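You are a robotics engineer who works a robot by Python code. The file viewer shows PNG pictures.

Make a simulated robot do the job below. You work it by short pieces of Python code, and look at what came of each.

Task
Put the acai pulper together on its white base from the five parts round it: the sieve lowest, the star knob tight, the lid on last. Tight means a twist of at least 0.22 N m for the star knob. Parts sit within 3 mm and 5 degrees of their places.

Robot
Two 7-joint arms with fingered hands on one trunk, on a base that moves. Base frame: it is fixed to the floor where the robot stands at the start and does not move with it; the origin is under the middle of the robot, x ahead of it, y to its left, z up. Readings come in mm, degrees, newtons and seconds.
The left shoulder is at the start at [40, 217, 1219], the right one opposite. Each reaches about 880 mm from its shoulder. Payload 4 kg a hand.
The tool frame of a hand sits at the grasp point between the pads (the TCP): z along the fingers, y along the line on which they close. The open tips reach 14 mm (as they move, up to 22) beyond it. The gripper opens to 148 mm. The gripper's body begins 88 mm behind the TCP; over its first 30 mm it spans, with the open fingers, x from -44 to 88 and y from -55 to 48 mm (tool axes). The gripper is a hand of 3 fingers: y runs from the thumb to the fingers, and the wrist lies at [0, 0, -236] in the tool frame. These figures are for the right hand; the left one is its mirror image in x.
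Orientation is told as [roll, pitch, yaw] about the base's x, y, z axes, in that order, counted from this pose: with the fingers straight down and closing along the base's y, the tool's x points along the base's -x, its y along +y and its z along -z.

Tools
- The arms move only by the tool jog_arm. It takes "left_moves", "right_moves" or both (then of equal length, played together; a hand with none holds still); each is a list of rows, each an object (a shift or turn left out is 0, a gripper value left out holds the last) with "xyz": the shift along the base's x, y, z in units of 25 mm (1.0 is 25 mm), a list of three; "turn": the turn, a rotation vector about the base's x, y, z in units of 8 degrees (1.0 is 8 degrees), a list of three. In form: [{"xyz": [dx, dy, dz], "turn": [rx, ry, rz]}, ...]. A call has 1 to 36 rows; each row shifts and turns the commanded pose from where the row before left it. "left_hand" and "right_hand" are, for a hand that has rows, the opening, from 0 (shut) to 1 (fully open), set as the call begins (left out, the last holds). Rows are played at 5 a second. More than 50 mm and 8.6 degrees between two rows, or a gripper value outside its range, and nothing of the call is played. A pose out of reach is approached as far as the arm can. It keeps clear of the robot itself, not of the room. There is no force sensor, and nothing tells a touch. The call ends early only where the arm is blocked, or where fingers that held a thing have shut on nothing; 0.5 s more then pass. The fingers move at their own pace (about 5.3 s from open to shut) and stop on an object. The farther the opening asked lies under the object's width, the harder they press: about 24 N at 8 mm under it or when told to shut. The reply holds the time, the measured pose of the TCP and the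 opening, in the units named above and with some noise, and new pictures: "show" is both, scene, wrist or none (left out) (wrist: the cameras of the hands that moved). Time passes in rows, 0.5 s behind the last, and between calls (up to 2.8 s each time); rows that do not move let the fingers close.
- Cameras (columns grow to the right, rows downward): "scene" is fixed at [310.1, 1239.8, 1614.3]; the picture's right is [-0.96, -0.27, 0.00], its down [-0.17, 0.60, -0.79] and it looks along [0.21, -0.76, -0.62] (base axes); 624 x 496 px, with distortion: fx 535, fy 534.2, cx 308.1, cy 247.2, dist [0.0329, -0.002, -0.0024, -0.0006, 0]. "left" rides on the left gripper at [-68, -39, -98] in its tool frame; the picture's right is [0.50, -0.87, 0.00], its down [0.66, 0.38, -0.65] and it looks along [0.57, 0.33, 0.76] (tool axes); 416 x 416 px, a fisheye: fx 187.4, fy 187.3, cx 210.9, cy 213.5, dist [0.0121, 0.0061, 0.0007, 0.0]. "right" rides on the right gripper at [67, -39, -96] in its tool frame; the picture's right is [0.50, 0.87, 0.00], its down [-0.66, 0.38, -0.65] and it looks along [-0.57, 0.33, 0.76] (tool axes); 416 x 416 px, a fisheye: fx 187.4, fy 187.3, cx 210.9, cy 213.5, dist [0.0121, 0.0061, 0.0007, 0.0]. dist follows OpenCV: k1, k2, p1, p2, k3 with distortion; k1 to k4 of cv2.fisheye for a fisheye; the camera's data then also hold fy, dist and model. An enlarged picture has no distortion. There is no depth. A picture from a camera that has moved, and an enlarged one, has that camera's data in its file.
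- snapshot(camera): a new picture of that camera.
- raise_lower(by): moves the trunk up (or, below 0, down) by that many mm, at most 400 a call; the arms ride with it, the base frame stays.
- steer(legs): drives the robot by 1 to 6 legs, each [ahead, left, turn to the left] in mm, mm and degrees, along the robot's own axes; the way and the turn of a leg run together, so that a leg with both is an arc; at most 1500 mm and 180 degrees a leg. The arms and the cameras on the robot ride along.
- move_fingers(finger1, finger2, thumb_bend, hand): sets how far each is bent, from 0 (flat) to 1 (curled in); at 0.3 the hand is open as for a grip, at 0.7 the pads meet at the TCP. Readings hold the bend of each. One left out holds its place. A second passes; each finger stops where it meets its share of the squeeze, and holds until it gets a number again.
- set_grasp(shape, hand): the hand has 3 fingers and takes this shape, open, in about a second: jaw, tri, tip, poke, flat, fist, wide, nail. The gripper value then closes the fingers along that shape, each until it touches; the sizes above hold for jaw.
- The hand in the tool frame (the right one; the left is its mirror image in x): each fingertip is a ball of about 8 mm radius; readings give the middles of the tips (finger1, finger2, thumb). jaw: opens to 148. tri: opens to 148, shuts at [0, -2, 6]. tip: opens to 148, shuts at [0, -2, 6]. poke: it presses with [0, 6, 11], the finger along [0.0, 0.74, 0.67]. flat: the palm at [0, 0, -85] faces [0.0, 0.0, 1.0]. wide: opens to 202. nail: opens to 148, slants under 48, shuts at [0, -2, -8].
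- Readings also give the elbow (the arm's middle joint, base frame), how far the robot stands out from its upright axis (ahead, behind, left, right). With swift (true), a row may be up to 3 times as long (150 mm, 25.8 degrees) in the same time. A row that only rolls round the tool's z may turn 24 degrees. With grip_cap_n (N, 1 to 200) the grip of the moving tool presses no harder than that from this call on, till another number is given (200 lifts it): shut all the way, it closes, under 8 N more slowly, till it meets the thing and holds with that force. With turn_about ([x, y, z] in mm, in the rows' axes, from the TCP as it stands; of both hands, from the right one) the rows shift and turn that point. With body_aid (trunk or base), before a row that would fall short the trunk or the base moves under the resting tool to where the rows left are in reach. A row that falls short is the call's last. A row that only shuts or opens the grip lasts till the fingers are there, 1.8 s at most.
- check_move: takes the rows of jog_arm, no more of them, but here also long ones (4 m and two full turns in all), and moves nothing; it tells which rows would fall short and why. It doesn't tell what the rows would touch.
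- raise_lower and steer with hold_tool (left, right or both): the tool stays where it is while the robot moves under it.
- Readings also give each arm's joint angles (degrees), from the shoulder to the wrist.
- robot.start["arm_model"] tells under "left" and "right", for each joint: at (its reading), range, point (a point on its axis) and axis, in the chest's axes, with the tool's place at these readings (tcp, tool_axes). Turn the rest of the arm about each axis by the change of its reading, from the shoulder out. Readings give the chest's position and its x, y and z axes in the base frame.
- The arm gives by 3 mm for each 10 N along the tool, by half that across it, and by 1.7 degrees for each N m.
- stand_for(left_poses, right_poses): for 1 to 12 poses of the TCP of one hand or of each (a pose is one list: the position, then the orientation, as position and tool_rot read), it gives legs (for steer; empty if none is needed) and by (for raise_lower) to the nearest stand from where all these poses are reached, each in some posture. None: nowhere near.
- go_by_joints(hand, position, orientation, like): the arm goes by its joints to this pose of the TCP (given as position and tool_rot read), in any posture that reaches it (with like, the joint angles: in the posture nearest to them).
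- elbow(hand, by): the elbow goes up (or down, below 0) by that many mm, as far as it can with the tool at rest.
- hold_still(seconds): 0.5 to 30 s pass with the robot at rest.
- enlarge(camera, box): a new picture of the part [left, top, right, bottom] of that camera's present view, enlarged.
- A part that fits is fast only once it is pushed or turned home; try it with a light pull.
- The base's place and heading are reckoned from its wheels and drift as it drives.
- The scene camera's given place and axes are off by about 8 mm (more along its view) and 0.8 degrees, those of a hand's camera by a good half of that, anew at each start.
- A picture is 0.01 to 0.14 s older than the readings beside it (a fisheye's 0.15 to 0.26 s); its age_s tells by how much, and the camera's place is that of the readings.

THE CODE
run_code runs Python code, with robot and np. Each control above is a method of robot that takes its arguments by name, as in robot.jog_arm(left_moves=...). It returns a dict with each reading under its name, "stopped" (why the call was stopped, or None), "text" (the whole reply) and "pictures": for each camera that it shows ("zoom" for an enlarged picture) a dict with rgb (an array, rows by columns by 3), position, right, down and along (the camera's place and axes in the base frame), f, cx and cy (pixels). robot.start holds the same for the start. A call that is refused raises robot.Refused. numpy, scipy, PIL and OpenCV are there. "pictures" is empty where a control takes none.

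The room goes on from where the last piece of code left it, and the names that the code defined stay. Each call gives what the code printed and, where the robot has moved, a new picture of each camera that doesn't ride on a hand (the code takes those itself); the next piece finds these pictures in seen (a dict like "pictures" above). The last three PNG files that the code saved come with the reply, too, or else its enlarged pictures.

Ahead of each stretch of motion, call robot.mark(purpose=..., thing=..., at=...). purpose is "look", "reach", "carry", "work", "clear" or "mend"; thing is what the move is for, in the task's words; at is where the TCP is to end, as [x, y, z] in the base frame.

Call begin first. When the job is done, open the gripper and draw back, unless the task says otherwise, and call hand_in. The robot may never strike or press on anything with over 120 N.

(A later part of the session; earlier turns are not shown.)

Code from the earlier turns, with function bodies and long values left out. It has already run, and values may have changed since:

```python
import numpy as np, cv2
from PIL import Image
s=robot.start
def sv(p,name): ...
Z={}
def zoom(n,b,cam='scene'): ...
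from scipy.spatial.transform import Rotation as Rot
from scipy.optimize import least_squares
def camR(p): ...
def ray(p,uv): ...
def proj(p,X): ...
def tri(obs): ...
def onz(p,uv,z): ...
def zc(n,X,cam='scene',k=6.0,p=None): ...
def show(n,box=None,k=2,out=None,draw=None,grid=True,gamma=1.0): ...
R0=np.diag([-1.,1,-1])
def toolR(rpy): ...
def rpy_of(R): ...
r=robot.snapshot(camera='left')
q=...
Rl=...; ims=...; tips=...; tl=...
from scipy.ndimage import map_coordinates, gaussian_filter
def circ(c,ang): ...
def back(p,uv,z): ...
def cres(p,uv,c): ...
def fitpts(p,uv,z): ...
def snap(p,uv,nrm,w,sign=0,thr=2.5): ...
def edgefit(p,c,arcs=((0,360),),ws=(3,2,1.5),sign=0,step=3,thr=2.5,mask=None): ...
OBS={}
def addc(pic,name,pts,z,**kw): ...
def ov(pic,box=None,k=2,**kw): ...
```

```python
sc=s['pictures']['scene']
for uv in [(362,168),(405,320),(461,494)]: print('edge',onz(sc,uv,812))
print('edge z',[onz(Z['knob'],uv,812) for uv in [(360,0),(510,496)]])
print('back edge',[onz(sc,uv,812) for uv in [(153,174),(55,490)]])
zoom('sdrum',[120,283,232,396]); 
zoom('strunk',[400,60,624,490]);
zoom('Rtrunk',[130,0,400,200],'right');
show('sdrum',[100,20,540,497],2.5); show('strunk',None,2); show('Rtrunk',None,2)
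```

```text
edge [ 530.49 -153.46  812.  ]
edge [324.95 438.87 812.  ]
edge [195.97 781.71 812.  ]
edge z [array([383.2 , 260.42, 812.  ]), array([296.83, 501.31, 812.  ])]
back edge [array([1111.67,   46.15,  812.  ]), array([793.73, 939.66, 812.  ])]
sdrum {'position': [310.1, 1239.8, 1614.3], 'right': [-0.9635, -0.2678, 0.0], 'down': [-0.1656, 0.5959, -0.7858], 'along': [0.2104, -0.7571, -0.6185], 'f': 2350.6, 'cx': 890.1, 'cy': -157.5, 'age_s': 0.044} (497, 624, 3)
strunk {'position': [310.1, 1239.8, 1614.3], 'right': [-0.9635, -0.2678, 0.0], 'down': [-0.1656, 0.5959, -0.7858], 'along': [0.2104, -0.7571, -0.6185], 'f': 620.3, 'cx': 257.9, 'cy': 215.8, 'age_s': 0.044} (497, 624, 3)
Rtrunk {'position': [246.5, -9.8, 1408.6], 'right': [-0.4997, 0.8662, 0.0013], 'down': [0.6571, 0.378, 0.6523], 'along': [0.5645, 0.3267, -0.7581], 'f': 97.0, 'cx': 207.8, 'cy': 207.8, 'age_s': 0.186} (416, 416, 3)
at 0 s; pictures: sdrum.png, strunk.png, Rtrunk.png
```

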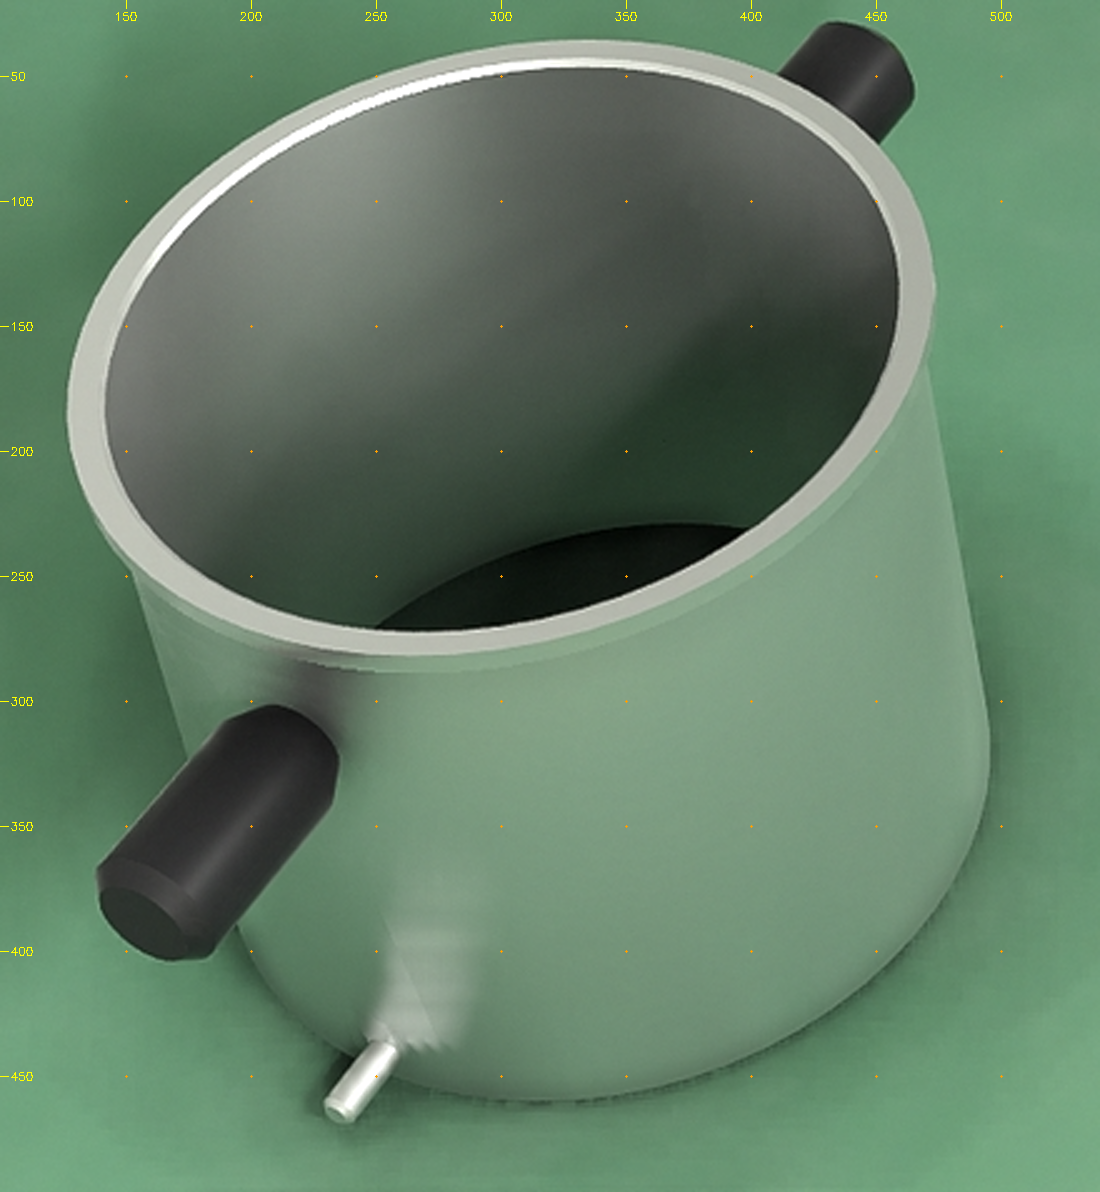

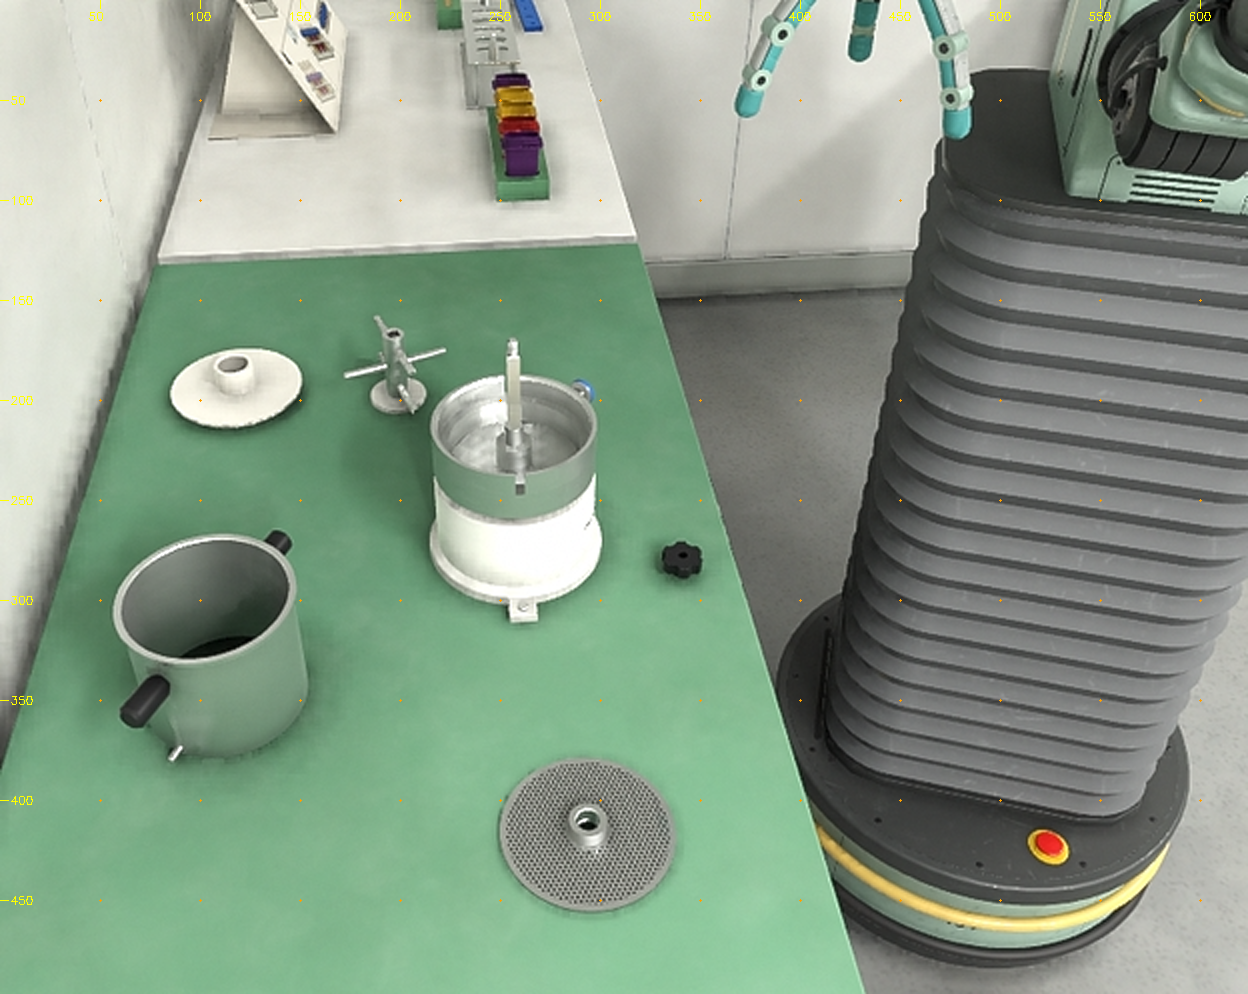

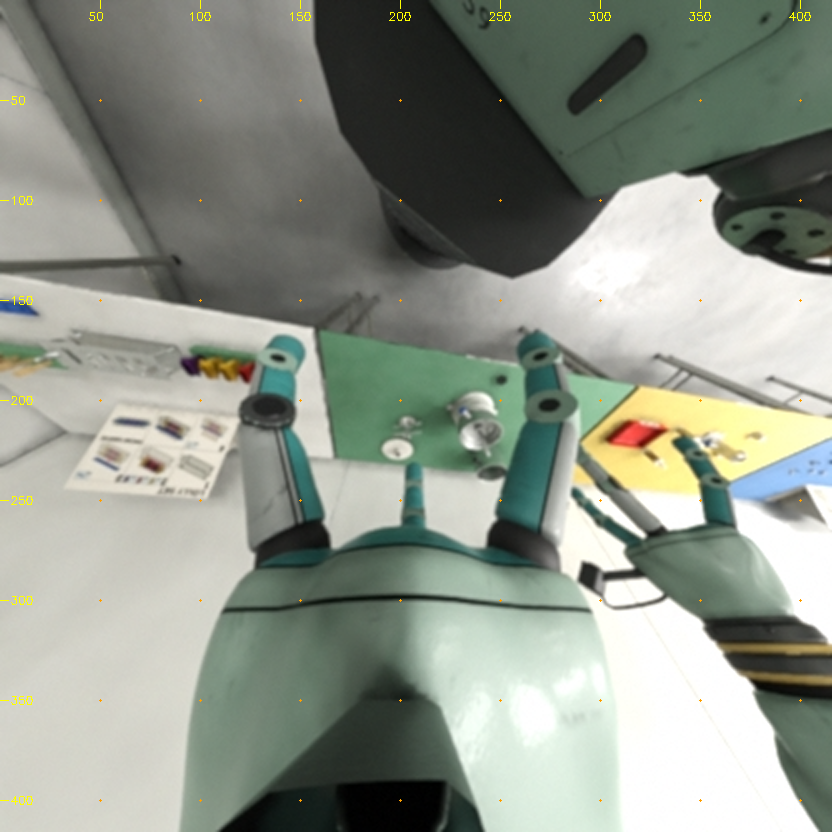

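```python
for z in (1040,1070,1100):
    print(z,back(Z['Rtrunk'],[(157,17),(170,65),(190,93),(237,130),(256,138),(275,131),(300,107)],z)[:,:2].round().tolist())
    print(z,back(Z['strunk'],[(486,35),(520,35),(471,65),(473,80),(490,98),(620,110)],z)[:,:2].round().tolist())
for z in (920,935):
    addc('sdrum','dr_o',[(127,185),(473,130),(335,35),(265,281),(200,77),(400,242)],z)
print(fitpts(Z['sdrum'],[(250,270),(300,241),(350,230),(398,231)],812), fitpts(Z['sdrum'],[(495,320),(450,410),(400,443),(320,460),(200,398),(230,433)],812))
addc('sbeat','bt_top',[(283,186),(340,183),(313,169),(310,200)],896,step=5)
addc('sbeat','bt_st',[(253,345),(397,340),(320,390),(280,380),(385,365)],812,arcs=((30,200),),step=5)
addc('knob','kn_hole',[(288,228),(312,228),(300,219),(300,237)],833,step=8,ws=(2,1.5))
show('knob',[230,180,370,310],7,gamma=0.5)
show('Lbase',None,2.5); show('Rb2',None,2.5)
```

```text
1040 [[162.0, -167.0], [202.0, -131.0], [217.0, -77.0], [214.0, 72.0], [199.0, 136.0], [159.0, 172.0], [94.0, 185.0]]
1040 [[169.0, -278.0], [91.0, -300.0], [202.0, -96.0], [198.0, -21.0], [165.0, 52.0], [-74.0, 37.0]]
1070 [[169.0, -154.0], [206.0, -122.0], [220.0, -72.0], [217.0, 65.0], [203.0, 124.0], [166.0, 157.0], [106.0, 169.0]]
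1070 [[176.0, -199.0], [103.0, -219.0], [208.0, -26.0], [203.0, 45.0], [172.0, 114.0], [-54.0, 99.0]]
1100 [[176.0, -141.0], [209.0, -112.0], [222.0, -66.0], [219.0, 59.0], [207.0, 112.0], [173.0, 142.0], [119.0, 153.0]]
1100 [[184.0, -119.0], [114.0, -139.0], [213.0, 44.0], [209.0, 110.0], [180.0, 176.0], [-34.0, 162.0]]
sdrum dr_o [723.54 651.39 920.    69.49] (120, 104, 0.49)
sdrum dr_o [714.6  664.11 935.    67.99] (120, 104, 0.49)
[719.91 654.4  812.    60.56] [718.14 657.   812.    64.54]
sbeat bt_top [722.16 235.82 896.    11.5 ] (72, 62, 0.29)
sbeat bt_st [722.81 232.45 812.    29.92] (34, 32, 0.19)
knob kn_hole [382.67 416.25 833.     4.27] (45, 45, 0.19)
at 0 s; pictures: knob.png, Lbase.png, Rb2.png
```

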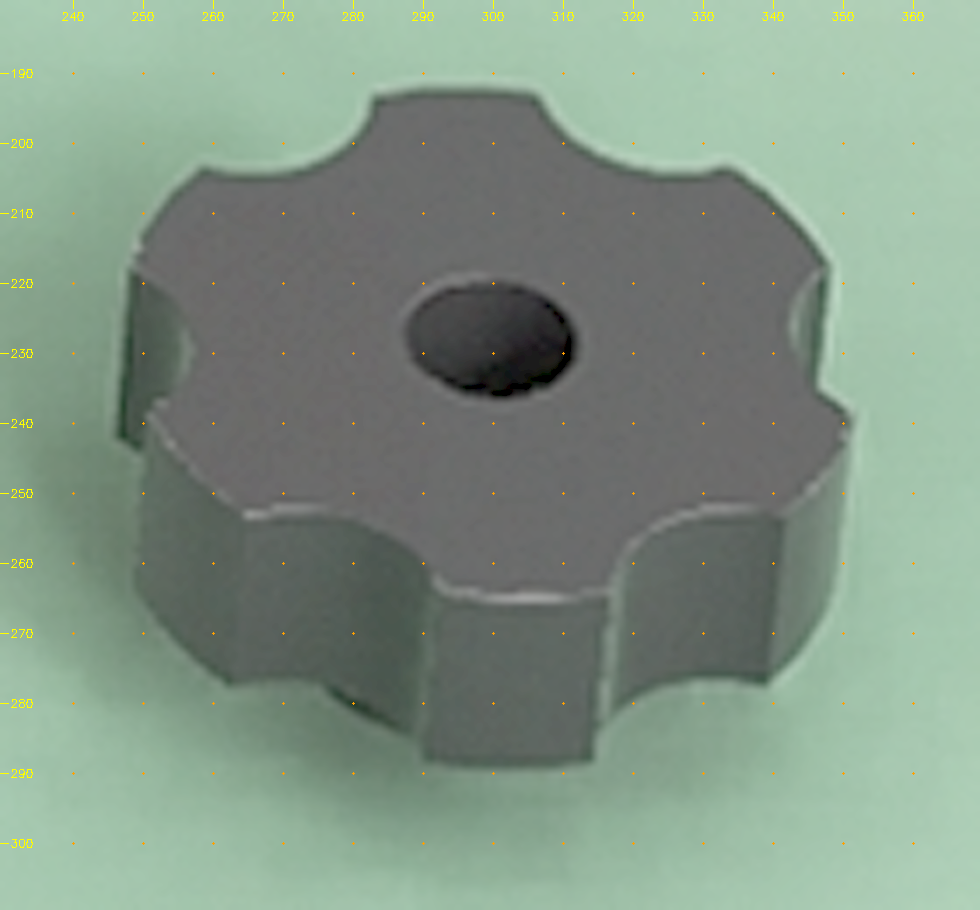

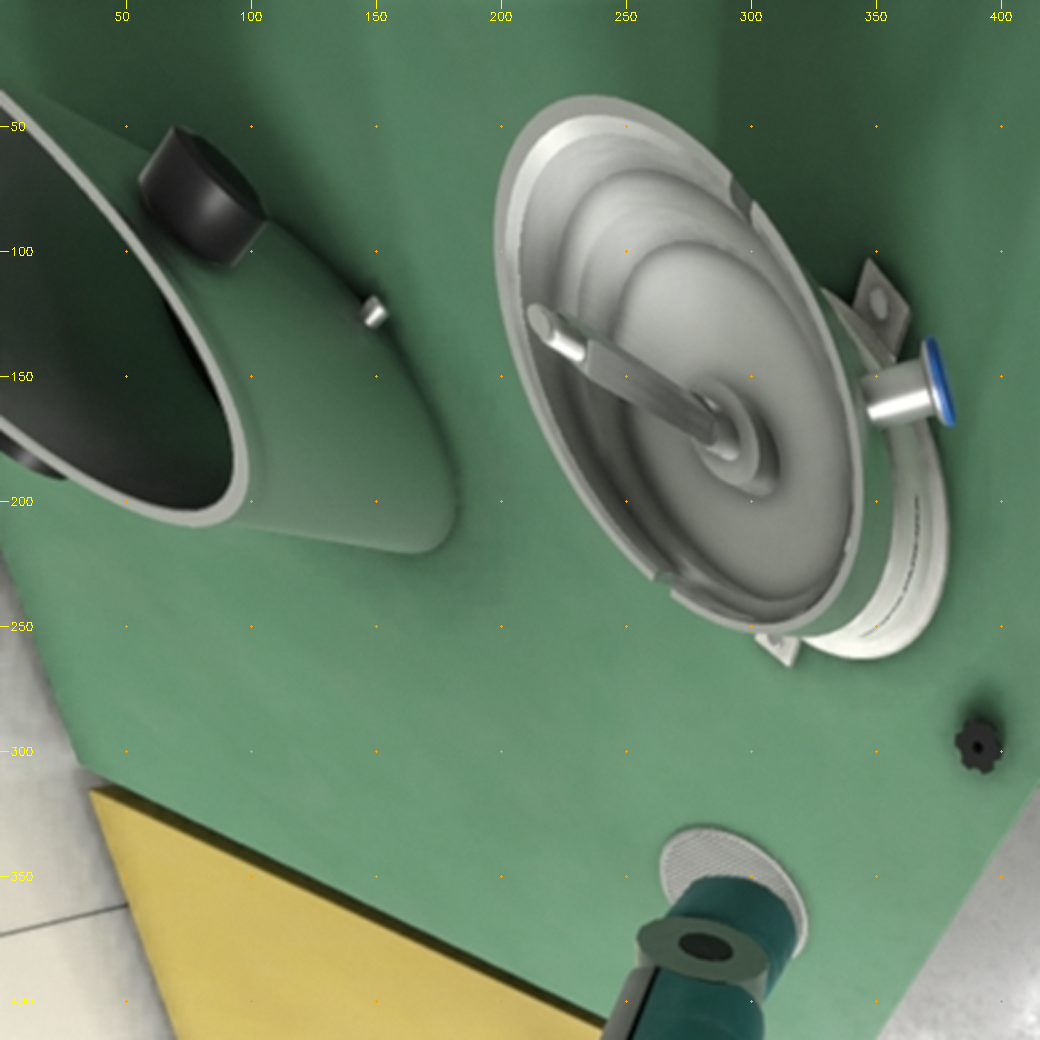

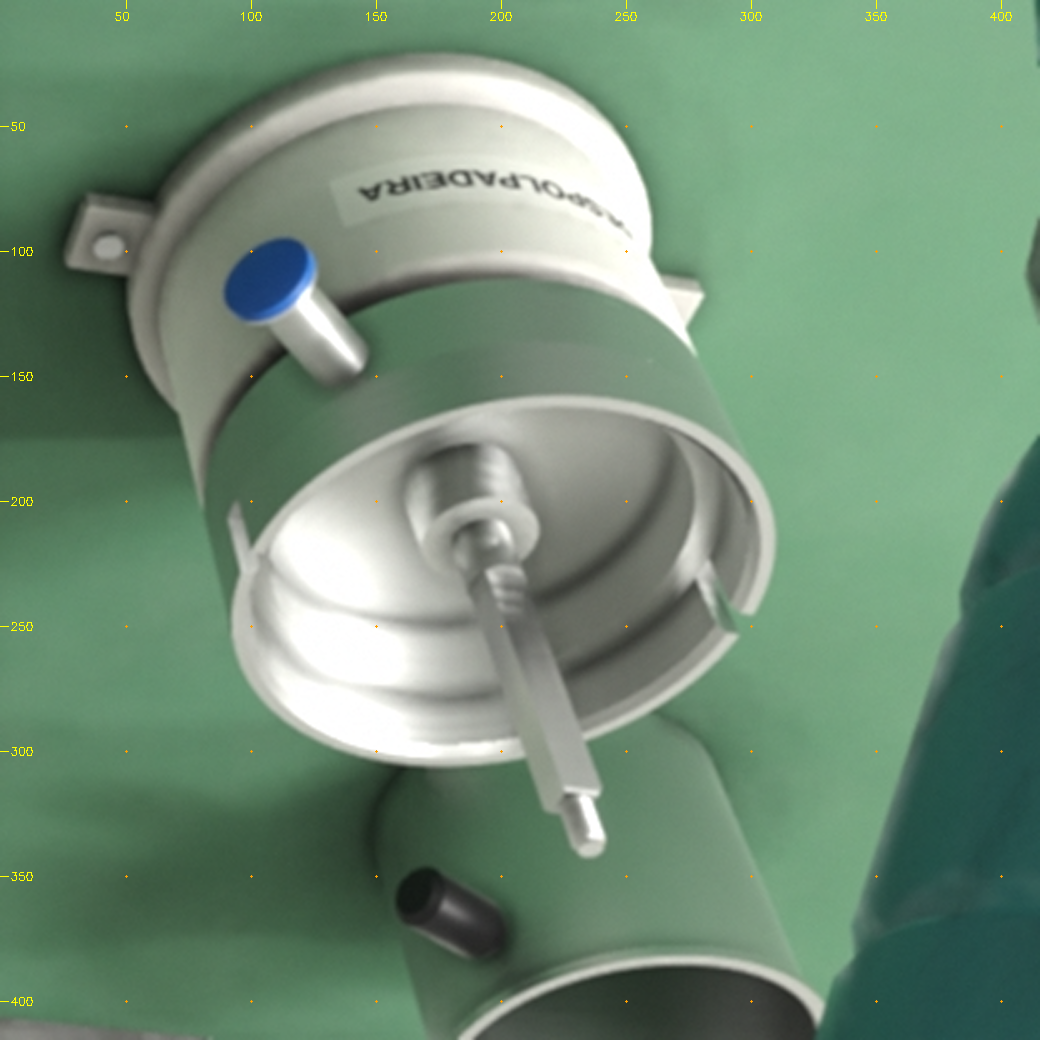

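```python
for uv in [(471,65),(463,100),(446,200),(431,270),(418,340)]:
    o,d=ray(Z['strunk'],uv); n=np.array([-d[1],d[0]]);n/=np.linalg.norm(n); t=-(o[:2]@d[:2])/(d[:2]@d[:2]); print(uv,round(n@o[:2]),round(o[2]+t*d[2]),n)
AM=s['arm_model']
def fk(h,q):
    m=AM[h]; R=np.eye(3); t=np.zeros(3); pts=[]
    for i in range(7):
        a=np.array(m['axis'][i]);a/=np.linalg.norm(a); p=np.array(m['point'][i]); pts.append(R@p+t)
        Ri=Rot.from_rotvec(a*np.radians(q[i]-m['at'][i])).as_matrix()
        t=R@(p-Ri@p)+t; R=R@Ri
    return R@np.array(m['tcp'])+t,R@np.array(m['tool_axes']).T,np.array(pts)
def ik(h,P,R,q0,stand,zc_=1218.5):
    Rc=Rot.from_euler('z',stand[2],degrees=True).as_matrix(); c=np.array([stand[0],stand[1],zc_])
    Pl=Rc.T@(np.array(P)-c); Rl=Rc.T@R; rg=np.array(AM[h]['range'])
    def f(q):
        p,r,_=fk(h,q); return np.r_[p-Pl,200*Rot.from_matrix(r@Rl.T).as_rotvec(),0.01*(q-q0)]
    o=least_squares(f,np.clip(q0,rg[:,0]+3.1,rg[:,1]-3.1),bounds=(rg[:,0]+3,rg[:,1]-3))
    return o.x,np.linalg.norm(o.fun[:6]),Rc@fk(h,o.x)[2][3]+c
way=[('sieve',(407,705,835),16),('up',(480,560,1090),16),('over',(545,420,1090),16),('seat',(545,420,958),16),('over',(545,420,1090),16),('beater',(727,230,895),16),('over',(545,420,1140),16),('seat',(545,420,1030),16),('k0',(440,417,1080),130),('knob',(387,417,838),250),('k1',(430,417,1080),250),('kn',(545,420,1065),250),('kn',(545,420,1065),90),('kn',(545,420,1060),-60),('drum',(722,654,915),16),('over',(545,420,1180),16),('lid',(897,270,850),16),('over',(545,420,1120),16)]
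for stand in [(166,64,-25),(160,80,-35)]:
    print(stand); q=np.array(AM['left']['at']); Rc=Rot.from_euler('z',stand[2],degrees=True).as_matrix()
    P0=Rc@[301,337,1258]+[stand[0],stand[1],0]; y0=stand[2]
    for n,P1,y1 in way:
        for a in np.linspace(0,1,7)[1:]:
            q,e,el=ik('left',P0+(np.array(P1)-P0)*a,toolR([0,0,y0+(y1-y0)*a]),q,stand)
        P0=np.array(P1);y0=y1; print(n,q.round(),round(e,1),el.round())
print(robot.stand_for(left_poses=[[*w[1],0,0,16] for w in way if w[0] in('sieve','beater','knob','drum','lid','seat')])['text'])
```

```text
(471, 65) 209 1074 [ 1.   -0.08]
(463, 100) 209 995 [ 1.   -0.08]
(446, 200) 197 732 [ 1.   -0.09]
(431, 270) 193 506 [ 1.   -0.09]
(418, 340) 184 233 [ 0.99 -0.1 ]
(166, 64, -25)
sieve [  78.  130. -122.   90.  -96.   57. -110.] 0.0 [ 218.  601. 1249.]
up [ 50. 142. -68. 119. -89.  85. -95.] 0.0 [ 212.  551. 1403.]
over [ 38. 128. -43. 132. -92.  87. -61.] 0.0 [ 316.  564. 1396.]
seat [  37.  116.  -64.  135. -110.   70.  -44.] 0.0 [ 367.  582. 1336.]
over [ 38. 128. -43. 132. -92.  87. -61.] 0.0 [ 316.  564. 1396.]
beater [-61. 127.  27. 104. -95.  57. -26.] 0.0 [ 605.  407. 1309.]
over [ 32. 136. -37. 127. -81.  85. -69.] 0.0 [ 299.  532. 1446.]
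seat [ 31. 126. -51. 135. -95.  71. -52.] 0.0 [ 342.  559. 1398.]
k0 [ 43. 144. -58. 141. -81.  76.  43.] 23.5 [ 224.  533. 1434.]
knob [-30. 113. -66. 141.  -9. -31. 127.] 25.8 [ 498.  530. 1314.]
k1 [ 47. 144. -59. 141. -83.  80. 161.] 27.6 [ 211.  539. 1421.]
kn [ 11. 144. -48. 133. -67.  47. 169.] 0.4 [ 356.  468. 1501.]
kn [ 23. 135. -46. 133. -82.  64.  15.] 0.0 [ 334.  523. 1452.]
kn [  28.  132.  -46.  133.  -87.   69. -133.] 0.0 [ 332.  540. 1430.]
drum [  21.   92.  -42.   55. -103.   89. -113.] 0.0 [ 466.  564. 1219.]
over [ 34. 136. -31. 123. -82.  97. -74.] 0.0 [ 291.  534. 1443.]
lid [-63. 144.   1.  79. -37.  31. -66.] 67.3 [ 631.  320. 1329.]
over [ 22. 144. -42. 129. -69.  67. -71.] 0.0 [ 311.  488. 1492.]
(160, 80, -35)
sieve [  70.  137. -132.   90.  -77.   43. -115.] 0.0 [ 268.  593. 1285.]
up [ -10.  144. -102.  109.    6.   55. -169.] 42.0 [ 484.  405. 1495.]
over [ 44. 141. -58. 134. -87.  79. -63.] 0.0 [ 312.  539. 1424.]
seat [  46.  127.  -81.  138. -109.   62.  -42.] 0.0 [ 376.  567. 1361.]
over [ 44. 141. -58. 134. -87.  79. -63.] 0.0 [ 312.  540. 1422.]
beater [  37.   75.  -43.  110. -138.  109.  -44.] 0.0 [ 583.  469. 1141.]
over [ 55. 137. -48. 130. -93. 104. -70.] 0.0 [ 306.  565. 1380.]
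seat [  62.  131.  -71.  137. -106.   90.  -57.] 0.0 [ 328.  584. 1331.]
k0 [  81.  144.  -64.  141. -104.  120.   35.] 28.5 [ 224.  586. 1275.]
knob [  94.  144. -132.  141. -142.   85.  169.] 34.5 [ 217.  586. 1181.]
k1 [ -63.  144. -117.  141.   31.  100.  -15.] 34.8 [ 647.  289. 1360.]
kn [ -63.  144. -104.  133.   40.  107.   -9.] 68.1 [ 649.  290. 1354.]
kn [ -63.  144. -104.  133.   40.  107. -169.] 68.0 [ 649.  290. 1354.]
kn [  36.  142.  -63.  136.  -85.   64. -135.] 0.0 [ 333.  523. 1446.]
drum [  36.  104.  -82.   59.  -72.   71. -113.] 0.0 [ 493.  549. 1273.]
over [ 46. 144. -43. 126. -83. 100. -76.] 0.0 [ 290.  533. 1432.]
lid [-63. 133.   0.  75. -43.  38. -66.] 38.8 [ 658.  322. 1306.]
over [ 43. 144. -53. 132. -82.  82. -68.] 0.0 [ 301.  528. 1439.]
legs: [[225.0, 75.0, 0.0], [0.0, 0.0, -60.0]]
by: -100.0
at 0 s; pictures: scene
```

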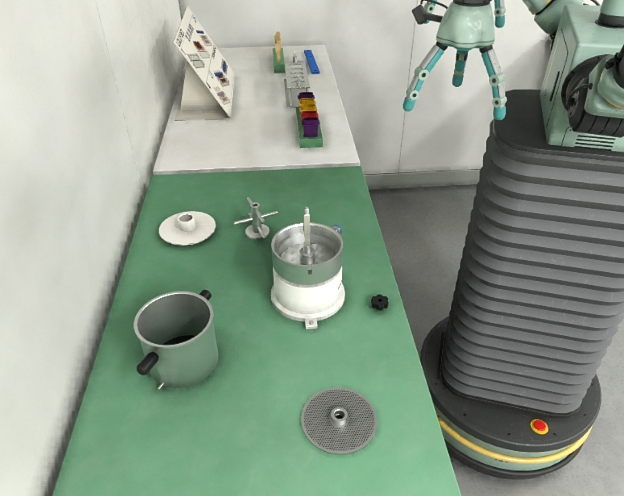

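```python
def rz(a): return Rot.from_euler('z',a,degrees=True).as_matrix()
def chk(stand,way,dz=0):
    Rc=rz(stand[2]); c=np.array([stand[0],stand[1],dz]); P0=np.array(s['left_position']); y0=0; rows=[]
    for n,P1,y1 in way:
        P1=Rc.T@(np.array(P1)-c); y1=y1-stand[2]
        rows.append(dict(xyz=((P1-P0)/25).tolist(),turn=[0,0,(y1-y0)/8])); P0=P1;y0=y1
    return robot.check_move(left_moves=rows)
w1=[('sieve',(407,705,835),16),('over',(545,420,1090),16),('beater',(727,230,895),16),('over',(545,420,1140),16),('knob',(387,417,838),200),('kn',(545,420,1065),200),('drum',(722,654,915),16),('over',(545,420,1170),16),('lid',(897,270,850),16)]
r=chk((183,17,-25),w1); print(r)
```

```text
{'stopped': None, 'text': 'left hand would fall short: row 5, 6 (row 5: joint 4 at its end (1 is at the shoulder); short by 160.0 mm and 87.0 degrees; another posture of the arm reaches the last pose; with body_aid the robot looks for a place from which the rows are in reach)\nleft fingertips at the last pose, as now bent (base frame): [[567.0, 607.0, 845.0], [460.0, 514.0, 845.0], [594.0, 468.0, 845.0]]', 'left hand would fall short': 'row 5, 6 (row 5: joint 4 at its end (1 is at the shoulder); short by 160.0 mm and 87.0 degrees; another posture of the arm reaches the last pose; with body_aid the robot looks for a place from which the rows are in reach)', 'left fingertips at the last pose, as now bent (base frame)': [[567.0, 607.0, 845.0], [460.0, 514.0, 845.0], [594.0, 468.0, 845.0]], 'pictures': {}}
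at 0 s; pictures: scene
```

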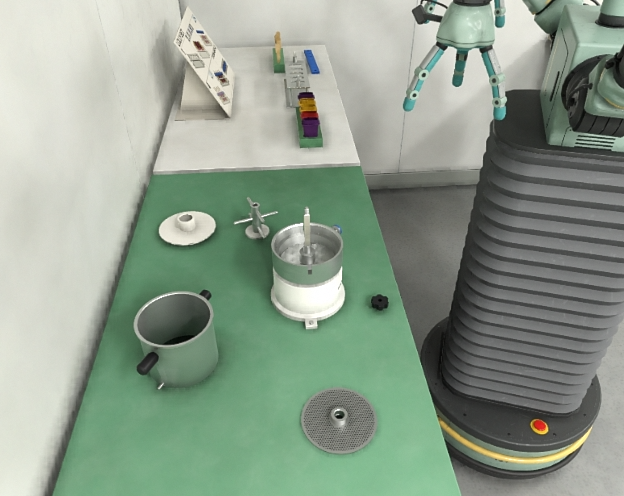

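```python
U=np.array([0.942,0.335]);V=np.array([-0.335,0.942])
def w(ky=200): return [('sieve',(407,705,835),16),('over',(545,420,1090),16),('beater',(727,230,895),16),('over',(545,420,1100),16),('k0',(400,430,1000),ky-60),('knob',(387,417,838),ky),('k0',(400,430,1000),ky),('kn',(545,420,1065),ky),('kn',(545,420,1065),-40),('drum',(722,654,915),16),('over',(545,420,1170),16),('lid',(897,270,850),16)]
for uc,vc,hd in [(180,-50,-25),(180,-65,-25),(180,-80,-25),(180,-55,-20),(180,-70,-20),(180,-50,-32),(180,-65,-32)]:
    c=uc*U+vc*V
    try: print(uc,vc,hd,c,chk((c[0],c[1],hd),w())['text'].split('\n')[0][:150])
    except Exception as e: print(e)
```

```text
180 -50 -25 [186.31  13.2 ] left hand would fall short: row 5, 6, 7, 8 (row 5: joint 4 at its end (1 is at the shoulder); short by 44.0 mm and 31.0 degrees; another posture of th
180 -65 -25 [191.34  -0.93] left hand would fall short: row 5, 6, 7 (row 5: joint 2, 4 at its end (1 is at the shoulder); short by 13.0 mm and 8.0 degrees; another posture of the
180 -80 -25 [196.36 -15.06] left hand would fall short: row 5, 6, 7 (row 5: joint 2, 4, 6 at its end (1 is at the shoulder); short by 18.0 mm and 11.0 degrees; another posture of
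180 -55 -20 [187.99   8.49] left hand would fall short: row 5, 6, 7, 8 (row 5: joint 4 at its end (1 is at the shoulder); short by 40.0 mm and 28.0 degrees; another posture of th
180 -70 -20 [193.01  -5.64] left hand would fall short: row 5, 6, 7 (row 5: joint 4 at its end (1 is at the shoulder); short by 13.0 mm and 8.0 degrees; another posture of the ar
180 -50 -32 [186.31  13.2 ] left hand would fall short: row 5, 6, 7, 8 (row 5: joint 2, 4, 6 at its end (1 is at the shoulder); short by 59.0 mm and 41.0 degrees; another posture
180 -65 -32 [191.34  -0.93] left hand would fall short: row 1, 2, 5, 6, 7, 8 (row 1: joint 2 at its end (1 is at the shoulder); short by 275.0 mm and 18.0 degrees; another postur
at 0 s; pictures: scene
```

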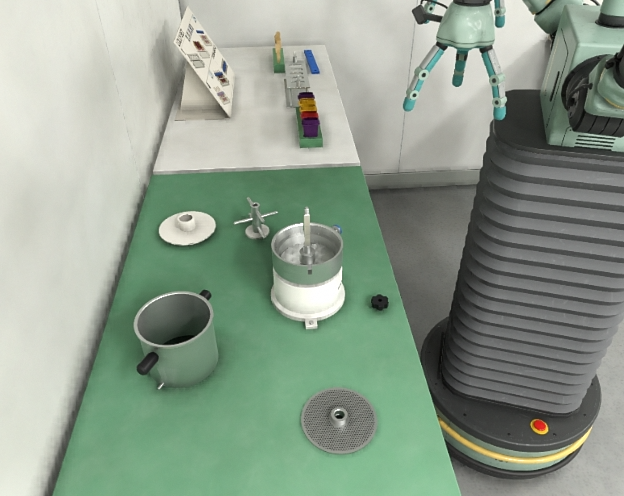

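```python
def wa(ky=250): return [('pre',(407,700,960),16),('sieve',(407,705,825),16),('over',(545,420,1090),16),('seat',(545,420,955),16),('over',(545,420,1090),16),('beater',(727,230,890),16),('over',(545,420,1140),16),('k0',(400,420,1080),ky-100),('knob',(387,417,830),ky),('k0',(400,420,1050),ky),('kn',(545,420,1065),ky),('kn',(545,420,1060),-50)]
for st in [(130,30,0),(120,20,0),(110,30,0),(140,20,-8),(150,0,-10)]:
    try: print(st,chk(st,wa())['text'].split('\n')[0][:200])
    except Exception as e: print(e)
wb=[('over',(545,420,1100),-40),('drum',(722,654,960),16),('drum',(722,654,905),16),('up',(680,600,1150),16),('over',(545,420,1190),16),('seat',(545,420,1030),16),('over',(545,420,1120),16),('lid',(897,270,920),16),('lid',(897,270,840),16),('lid',(800,310,1080),16),('over',(545,420,1120),16)]
for st in [(180,30,-20),(175,45,-20),(175,45,-25),(175,45,-15),(170,60,-15)]:
    print(st,chk(st,wb)['text'].split('\n')[0][:200])
```

```text
(130, 30, 0) every row is in reach
(120, 20, 0) every row is in reach
(110, 30, 0) every row is in reach
(140, 20, -8) left hand would fall short: row 9 (row 9: joint 4 at its end (1 is at the shoulder); short by 174.0 mm and 70.0 degrees; another posture of the arm reaches the last pose; with body_aid the robot looks
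(150, 0, -10) every row is in reach
(180, 30, -20) every row is in reach
(175, 45, -20) every row is in reach
(175, 45, -25) every row is in reach
(175, 45, -15) left hand would fall short: row 8, 9, 10 (row 8: joint 1, 2 at its end (1 is at the shoulder); short by 64.0 mm and 0.0 degrees; another posture of the arm reaches the last pose; with body_aid the rob
(170, 60, -15) left hand would fall short: row 8, 9, 10 (row 8: joint 1, 2 at its end (1 is at the shoulder); short by 72.0 mm and 0.0 degrees; another posture of the arm reaches the last pose; with body_aid the rob
at 0 s; pictures: scene
```

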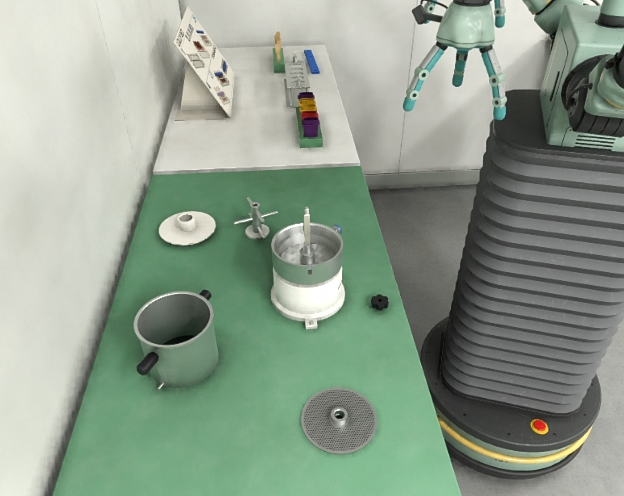

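```python
ST=[s]   # stations (readings)
for n in Z:
    Z[n]['st']=0; Z[n]['cam']='scene' if abs(Z[n]['position'][1]-1239.8)<1 else ('left' if Z[n]['position'][1]>100 else 'right')
def rec(r,h='left'):
    ST.append(r); print('st',len(ST)-1,'t',r['time'],'stopped',r['stopped'],'pos',r[h+'_position'],'rot',r[h+'_tool_rot'],'open',r[h+'_opening'],'\n  q',r[h+'_joint angles'],'tips',r[h+'_fingertips'],'chest',r['chest position']); return r
_last={}
def zc(n,X,cam='scene',k=6.0):
    key=(cam,len(ST))
    if key not in _last: _last[key]=robot.snapshot(camera=cam)['pictures'][cam]
    p=_last[key]
    u,v=proj(p,X)[0]; H,W=p['rgb'].shape[:2]; w,h=W/k,H/k
    l=np.clip(u-w/2,0,W-w); t=np.clip(v-h/2,0,H-h)
    r=robot.enlarge(camera=cam,box=[int(round(l)),int(round(t)),int(round(l+w)),int(round(t+h))])
    Z[n]=r['pictures']['zoom']; Z[n]['cam']=cam; Z[n]['st']=len(ST)-1
    return Z[n]
def full(n,cam='left',k=2):
    Z[n]=robot.snapshot(camera=cam)['pictures'][cam]; Z[n]['cam']=cam; Z[n]['st']=len(ST)-1; show(n,None,k,grid=False)
robot.mark(purpose='reach',thing='sieve',at=[416,367,1258])
r=rec(robot.steer(legs=[[115,30,0]])); print(r['text'])
full('l1');full('r1','right')
```

```text
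st 1 t 2.3 stopped None pos [416.1, 366.0, 1259.4] rot [-0.1, 0.1, 0.0] open 147.8 
  q [2.2, 133.1, 23.0, 116.2, -75.7, 108.1, -90.4] tips [[-71.4, 41.5, 6.3], [70.7, 40.3, 6.3], [-0.2, -81.5, 6.1]] chest [116.1, 31.1, 1218.4]
time: 2.3
left_position: [416.1, 366.0, 1259.4]
left_tool_rot: [-0.1, 0.1, 0.0]
left_opening: 147.8
left_shape: jaw
left_bend: [0.3, 0.3, 0.3]
left_fingertips: [[-71.4, 41.5, 6.3], [70.7, 40.3, 6.3], [-0.2, -81.5, 6.1]]
left_joint angles: [2.2, 133.1, 23.0, 116.2, -75.7, 108.1, -90.4]
left_elbow: [175.5, 505.3, 1480.6]
right_position: [425.6, 58.1, 1313.2]
right_tool_rot: [-0.1, 0.2, 0.0]
right_opening: 147.8
right_shape: jaw
right_bend: [0.3, 0.3, 0.3]
right_fingertips: [[70.5, 40.9, 5.5], [-71.5, 41.1, 5.9], [-0.9, -81.5, 6.2]]
right_joint angles: [128.8, 7.5, -73.2, 93.0, -98.3, 134.0, 137.7]
right_elbow: [432.0, -206.8, 1455.3]
trunk travel left (down, up): [-389.0, 116.0]
robot x, y, heading: [115.8, 27.6, -0.0]
stands out: [397.0, 276.0, 559.0, 296.0]
chest position: [116.1, 31.1, 1218.4]
chest axes: [[1.0, -0.0004, -0.0023], [0.0004, 1.0, -0.0014], [0.0023, 0.0014, 1.0]]
at 2 s; pictures: scene, l1.png, r1.png
```

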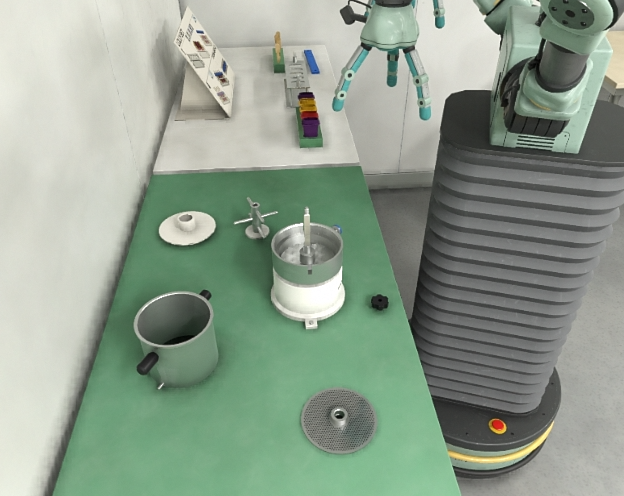

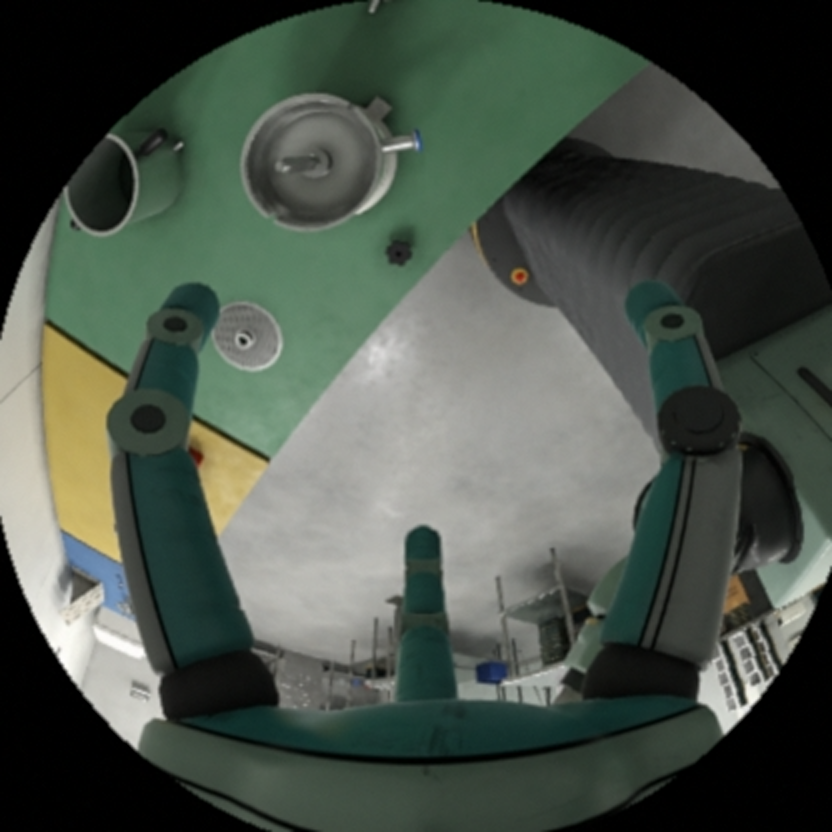

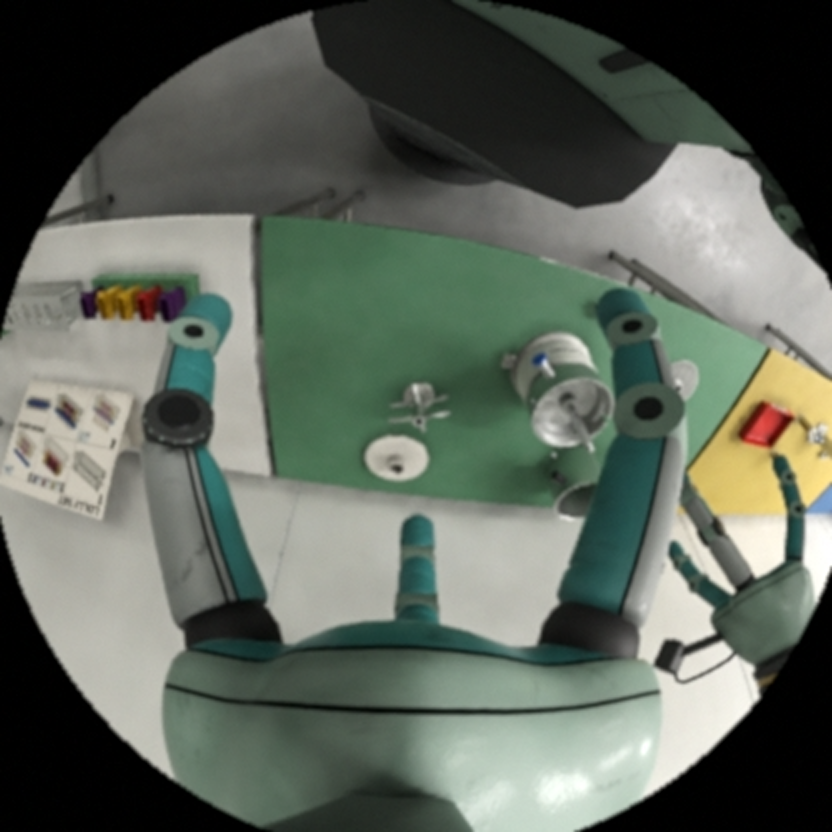

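```python
zc('L1base',[545,420,960],'left',5);zc('L1sieve',[407,705,815],'left',8);zc('L1knob',[387,417,830],'left',12);zc('L1drum',[722,654,900],'left',6.5);zc('L1tip',[545,420,1000],'left',12)
zc('R1base',[545,420,965],'right',7);zc('R1beat',[727,230,860],'right',10);zc('R1lid',[897,270,830],'right',10)
def mont(ns,out,k=1.5,draw=False,**kw):
    ims=[(ov(n,None,k,out='_t',**kw) if draw else show(n,None,k,out='_t',**kw)) for n in ns]; h=max(i.shape[0] for i in ims)
    import os; os.remove('_t.png')
    Image.fromarray(np.hstack([np.pad(i,((0,h-i.shape[0]),(0,0),(0,0))) for i in ims])).save(out+'.png')
mont(['L1base','L1tip'],'a',2);mont(['L1sieve','L1knob','L1drum'],'b');mont(['R1base','R1beat','R1lid'],'c')
for n in ['L1base','L1tip','L1sieve','L1knob','L1drum','R1base','R1beat','R1lid']: print(n,Z[n]['f'],Z[n]['position'])
```

```text
L1base 424.9 [ 484.7  325.7 1356.9]
L1tip 1072.1 [ 484.7  325.7 1356.9]
L1sieve 1079.6 [ 484.7  325.7 1356.9]
L1knob 1551.9 [ 484.7  325.7 1356.9]
L1drum 273.0 [ 484.7  325.7 1356.9]
R1base 1075.8 [ 358.9   18.4 1409.2]
R1beat 1551.9 [ 358.9   18.4 1409.2]
R1lid 1551.9 [ 358.9   18.4 1409.2]
at 2 s; pictures: a.png, b.png, c.png
```

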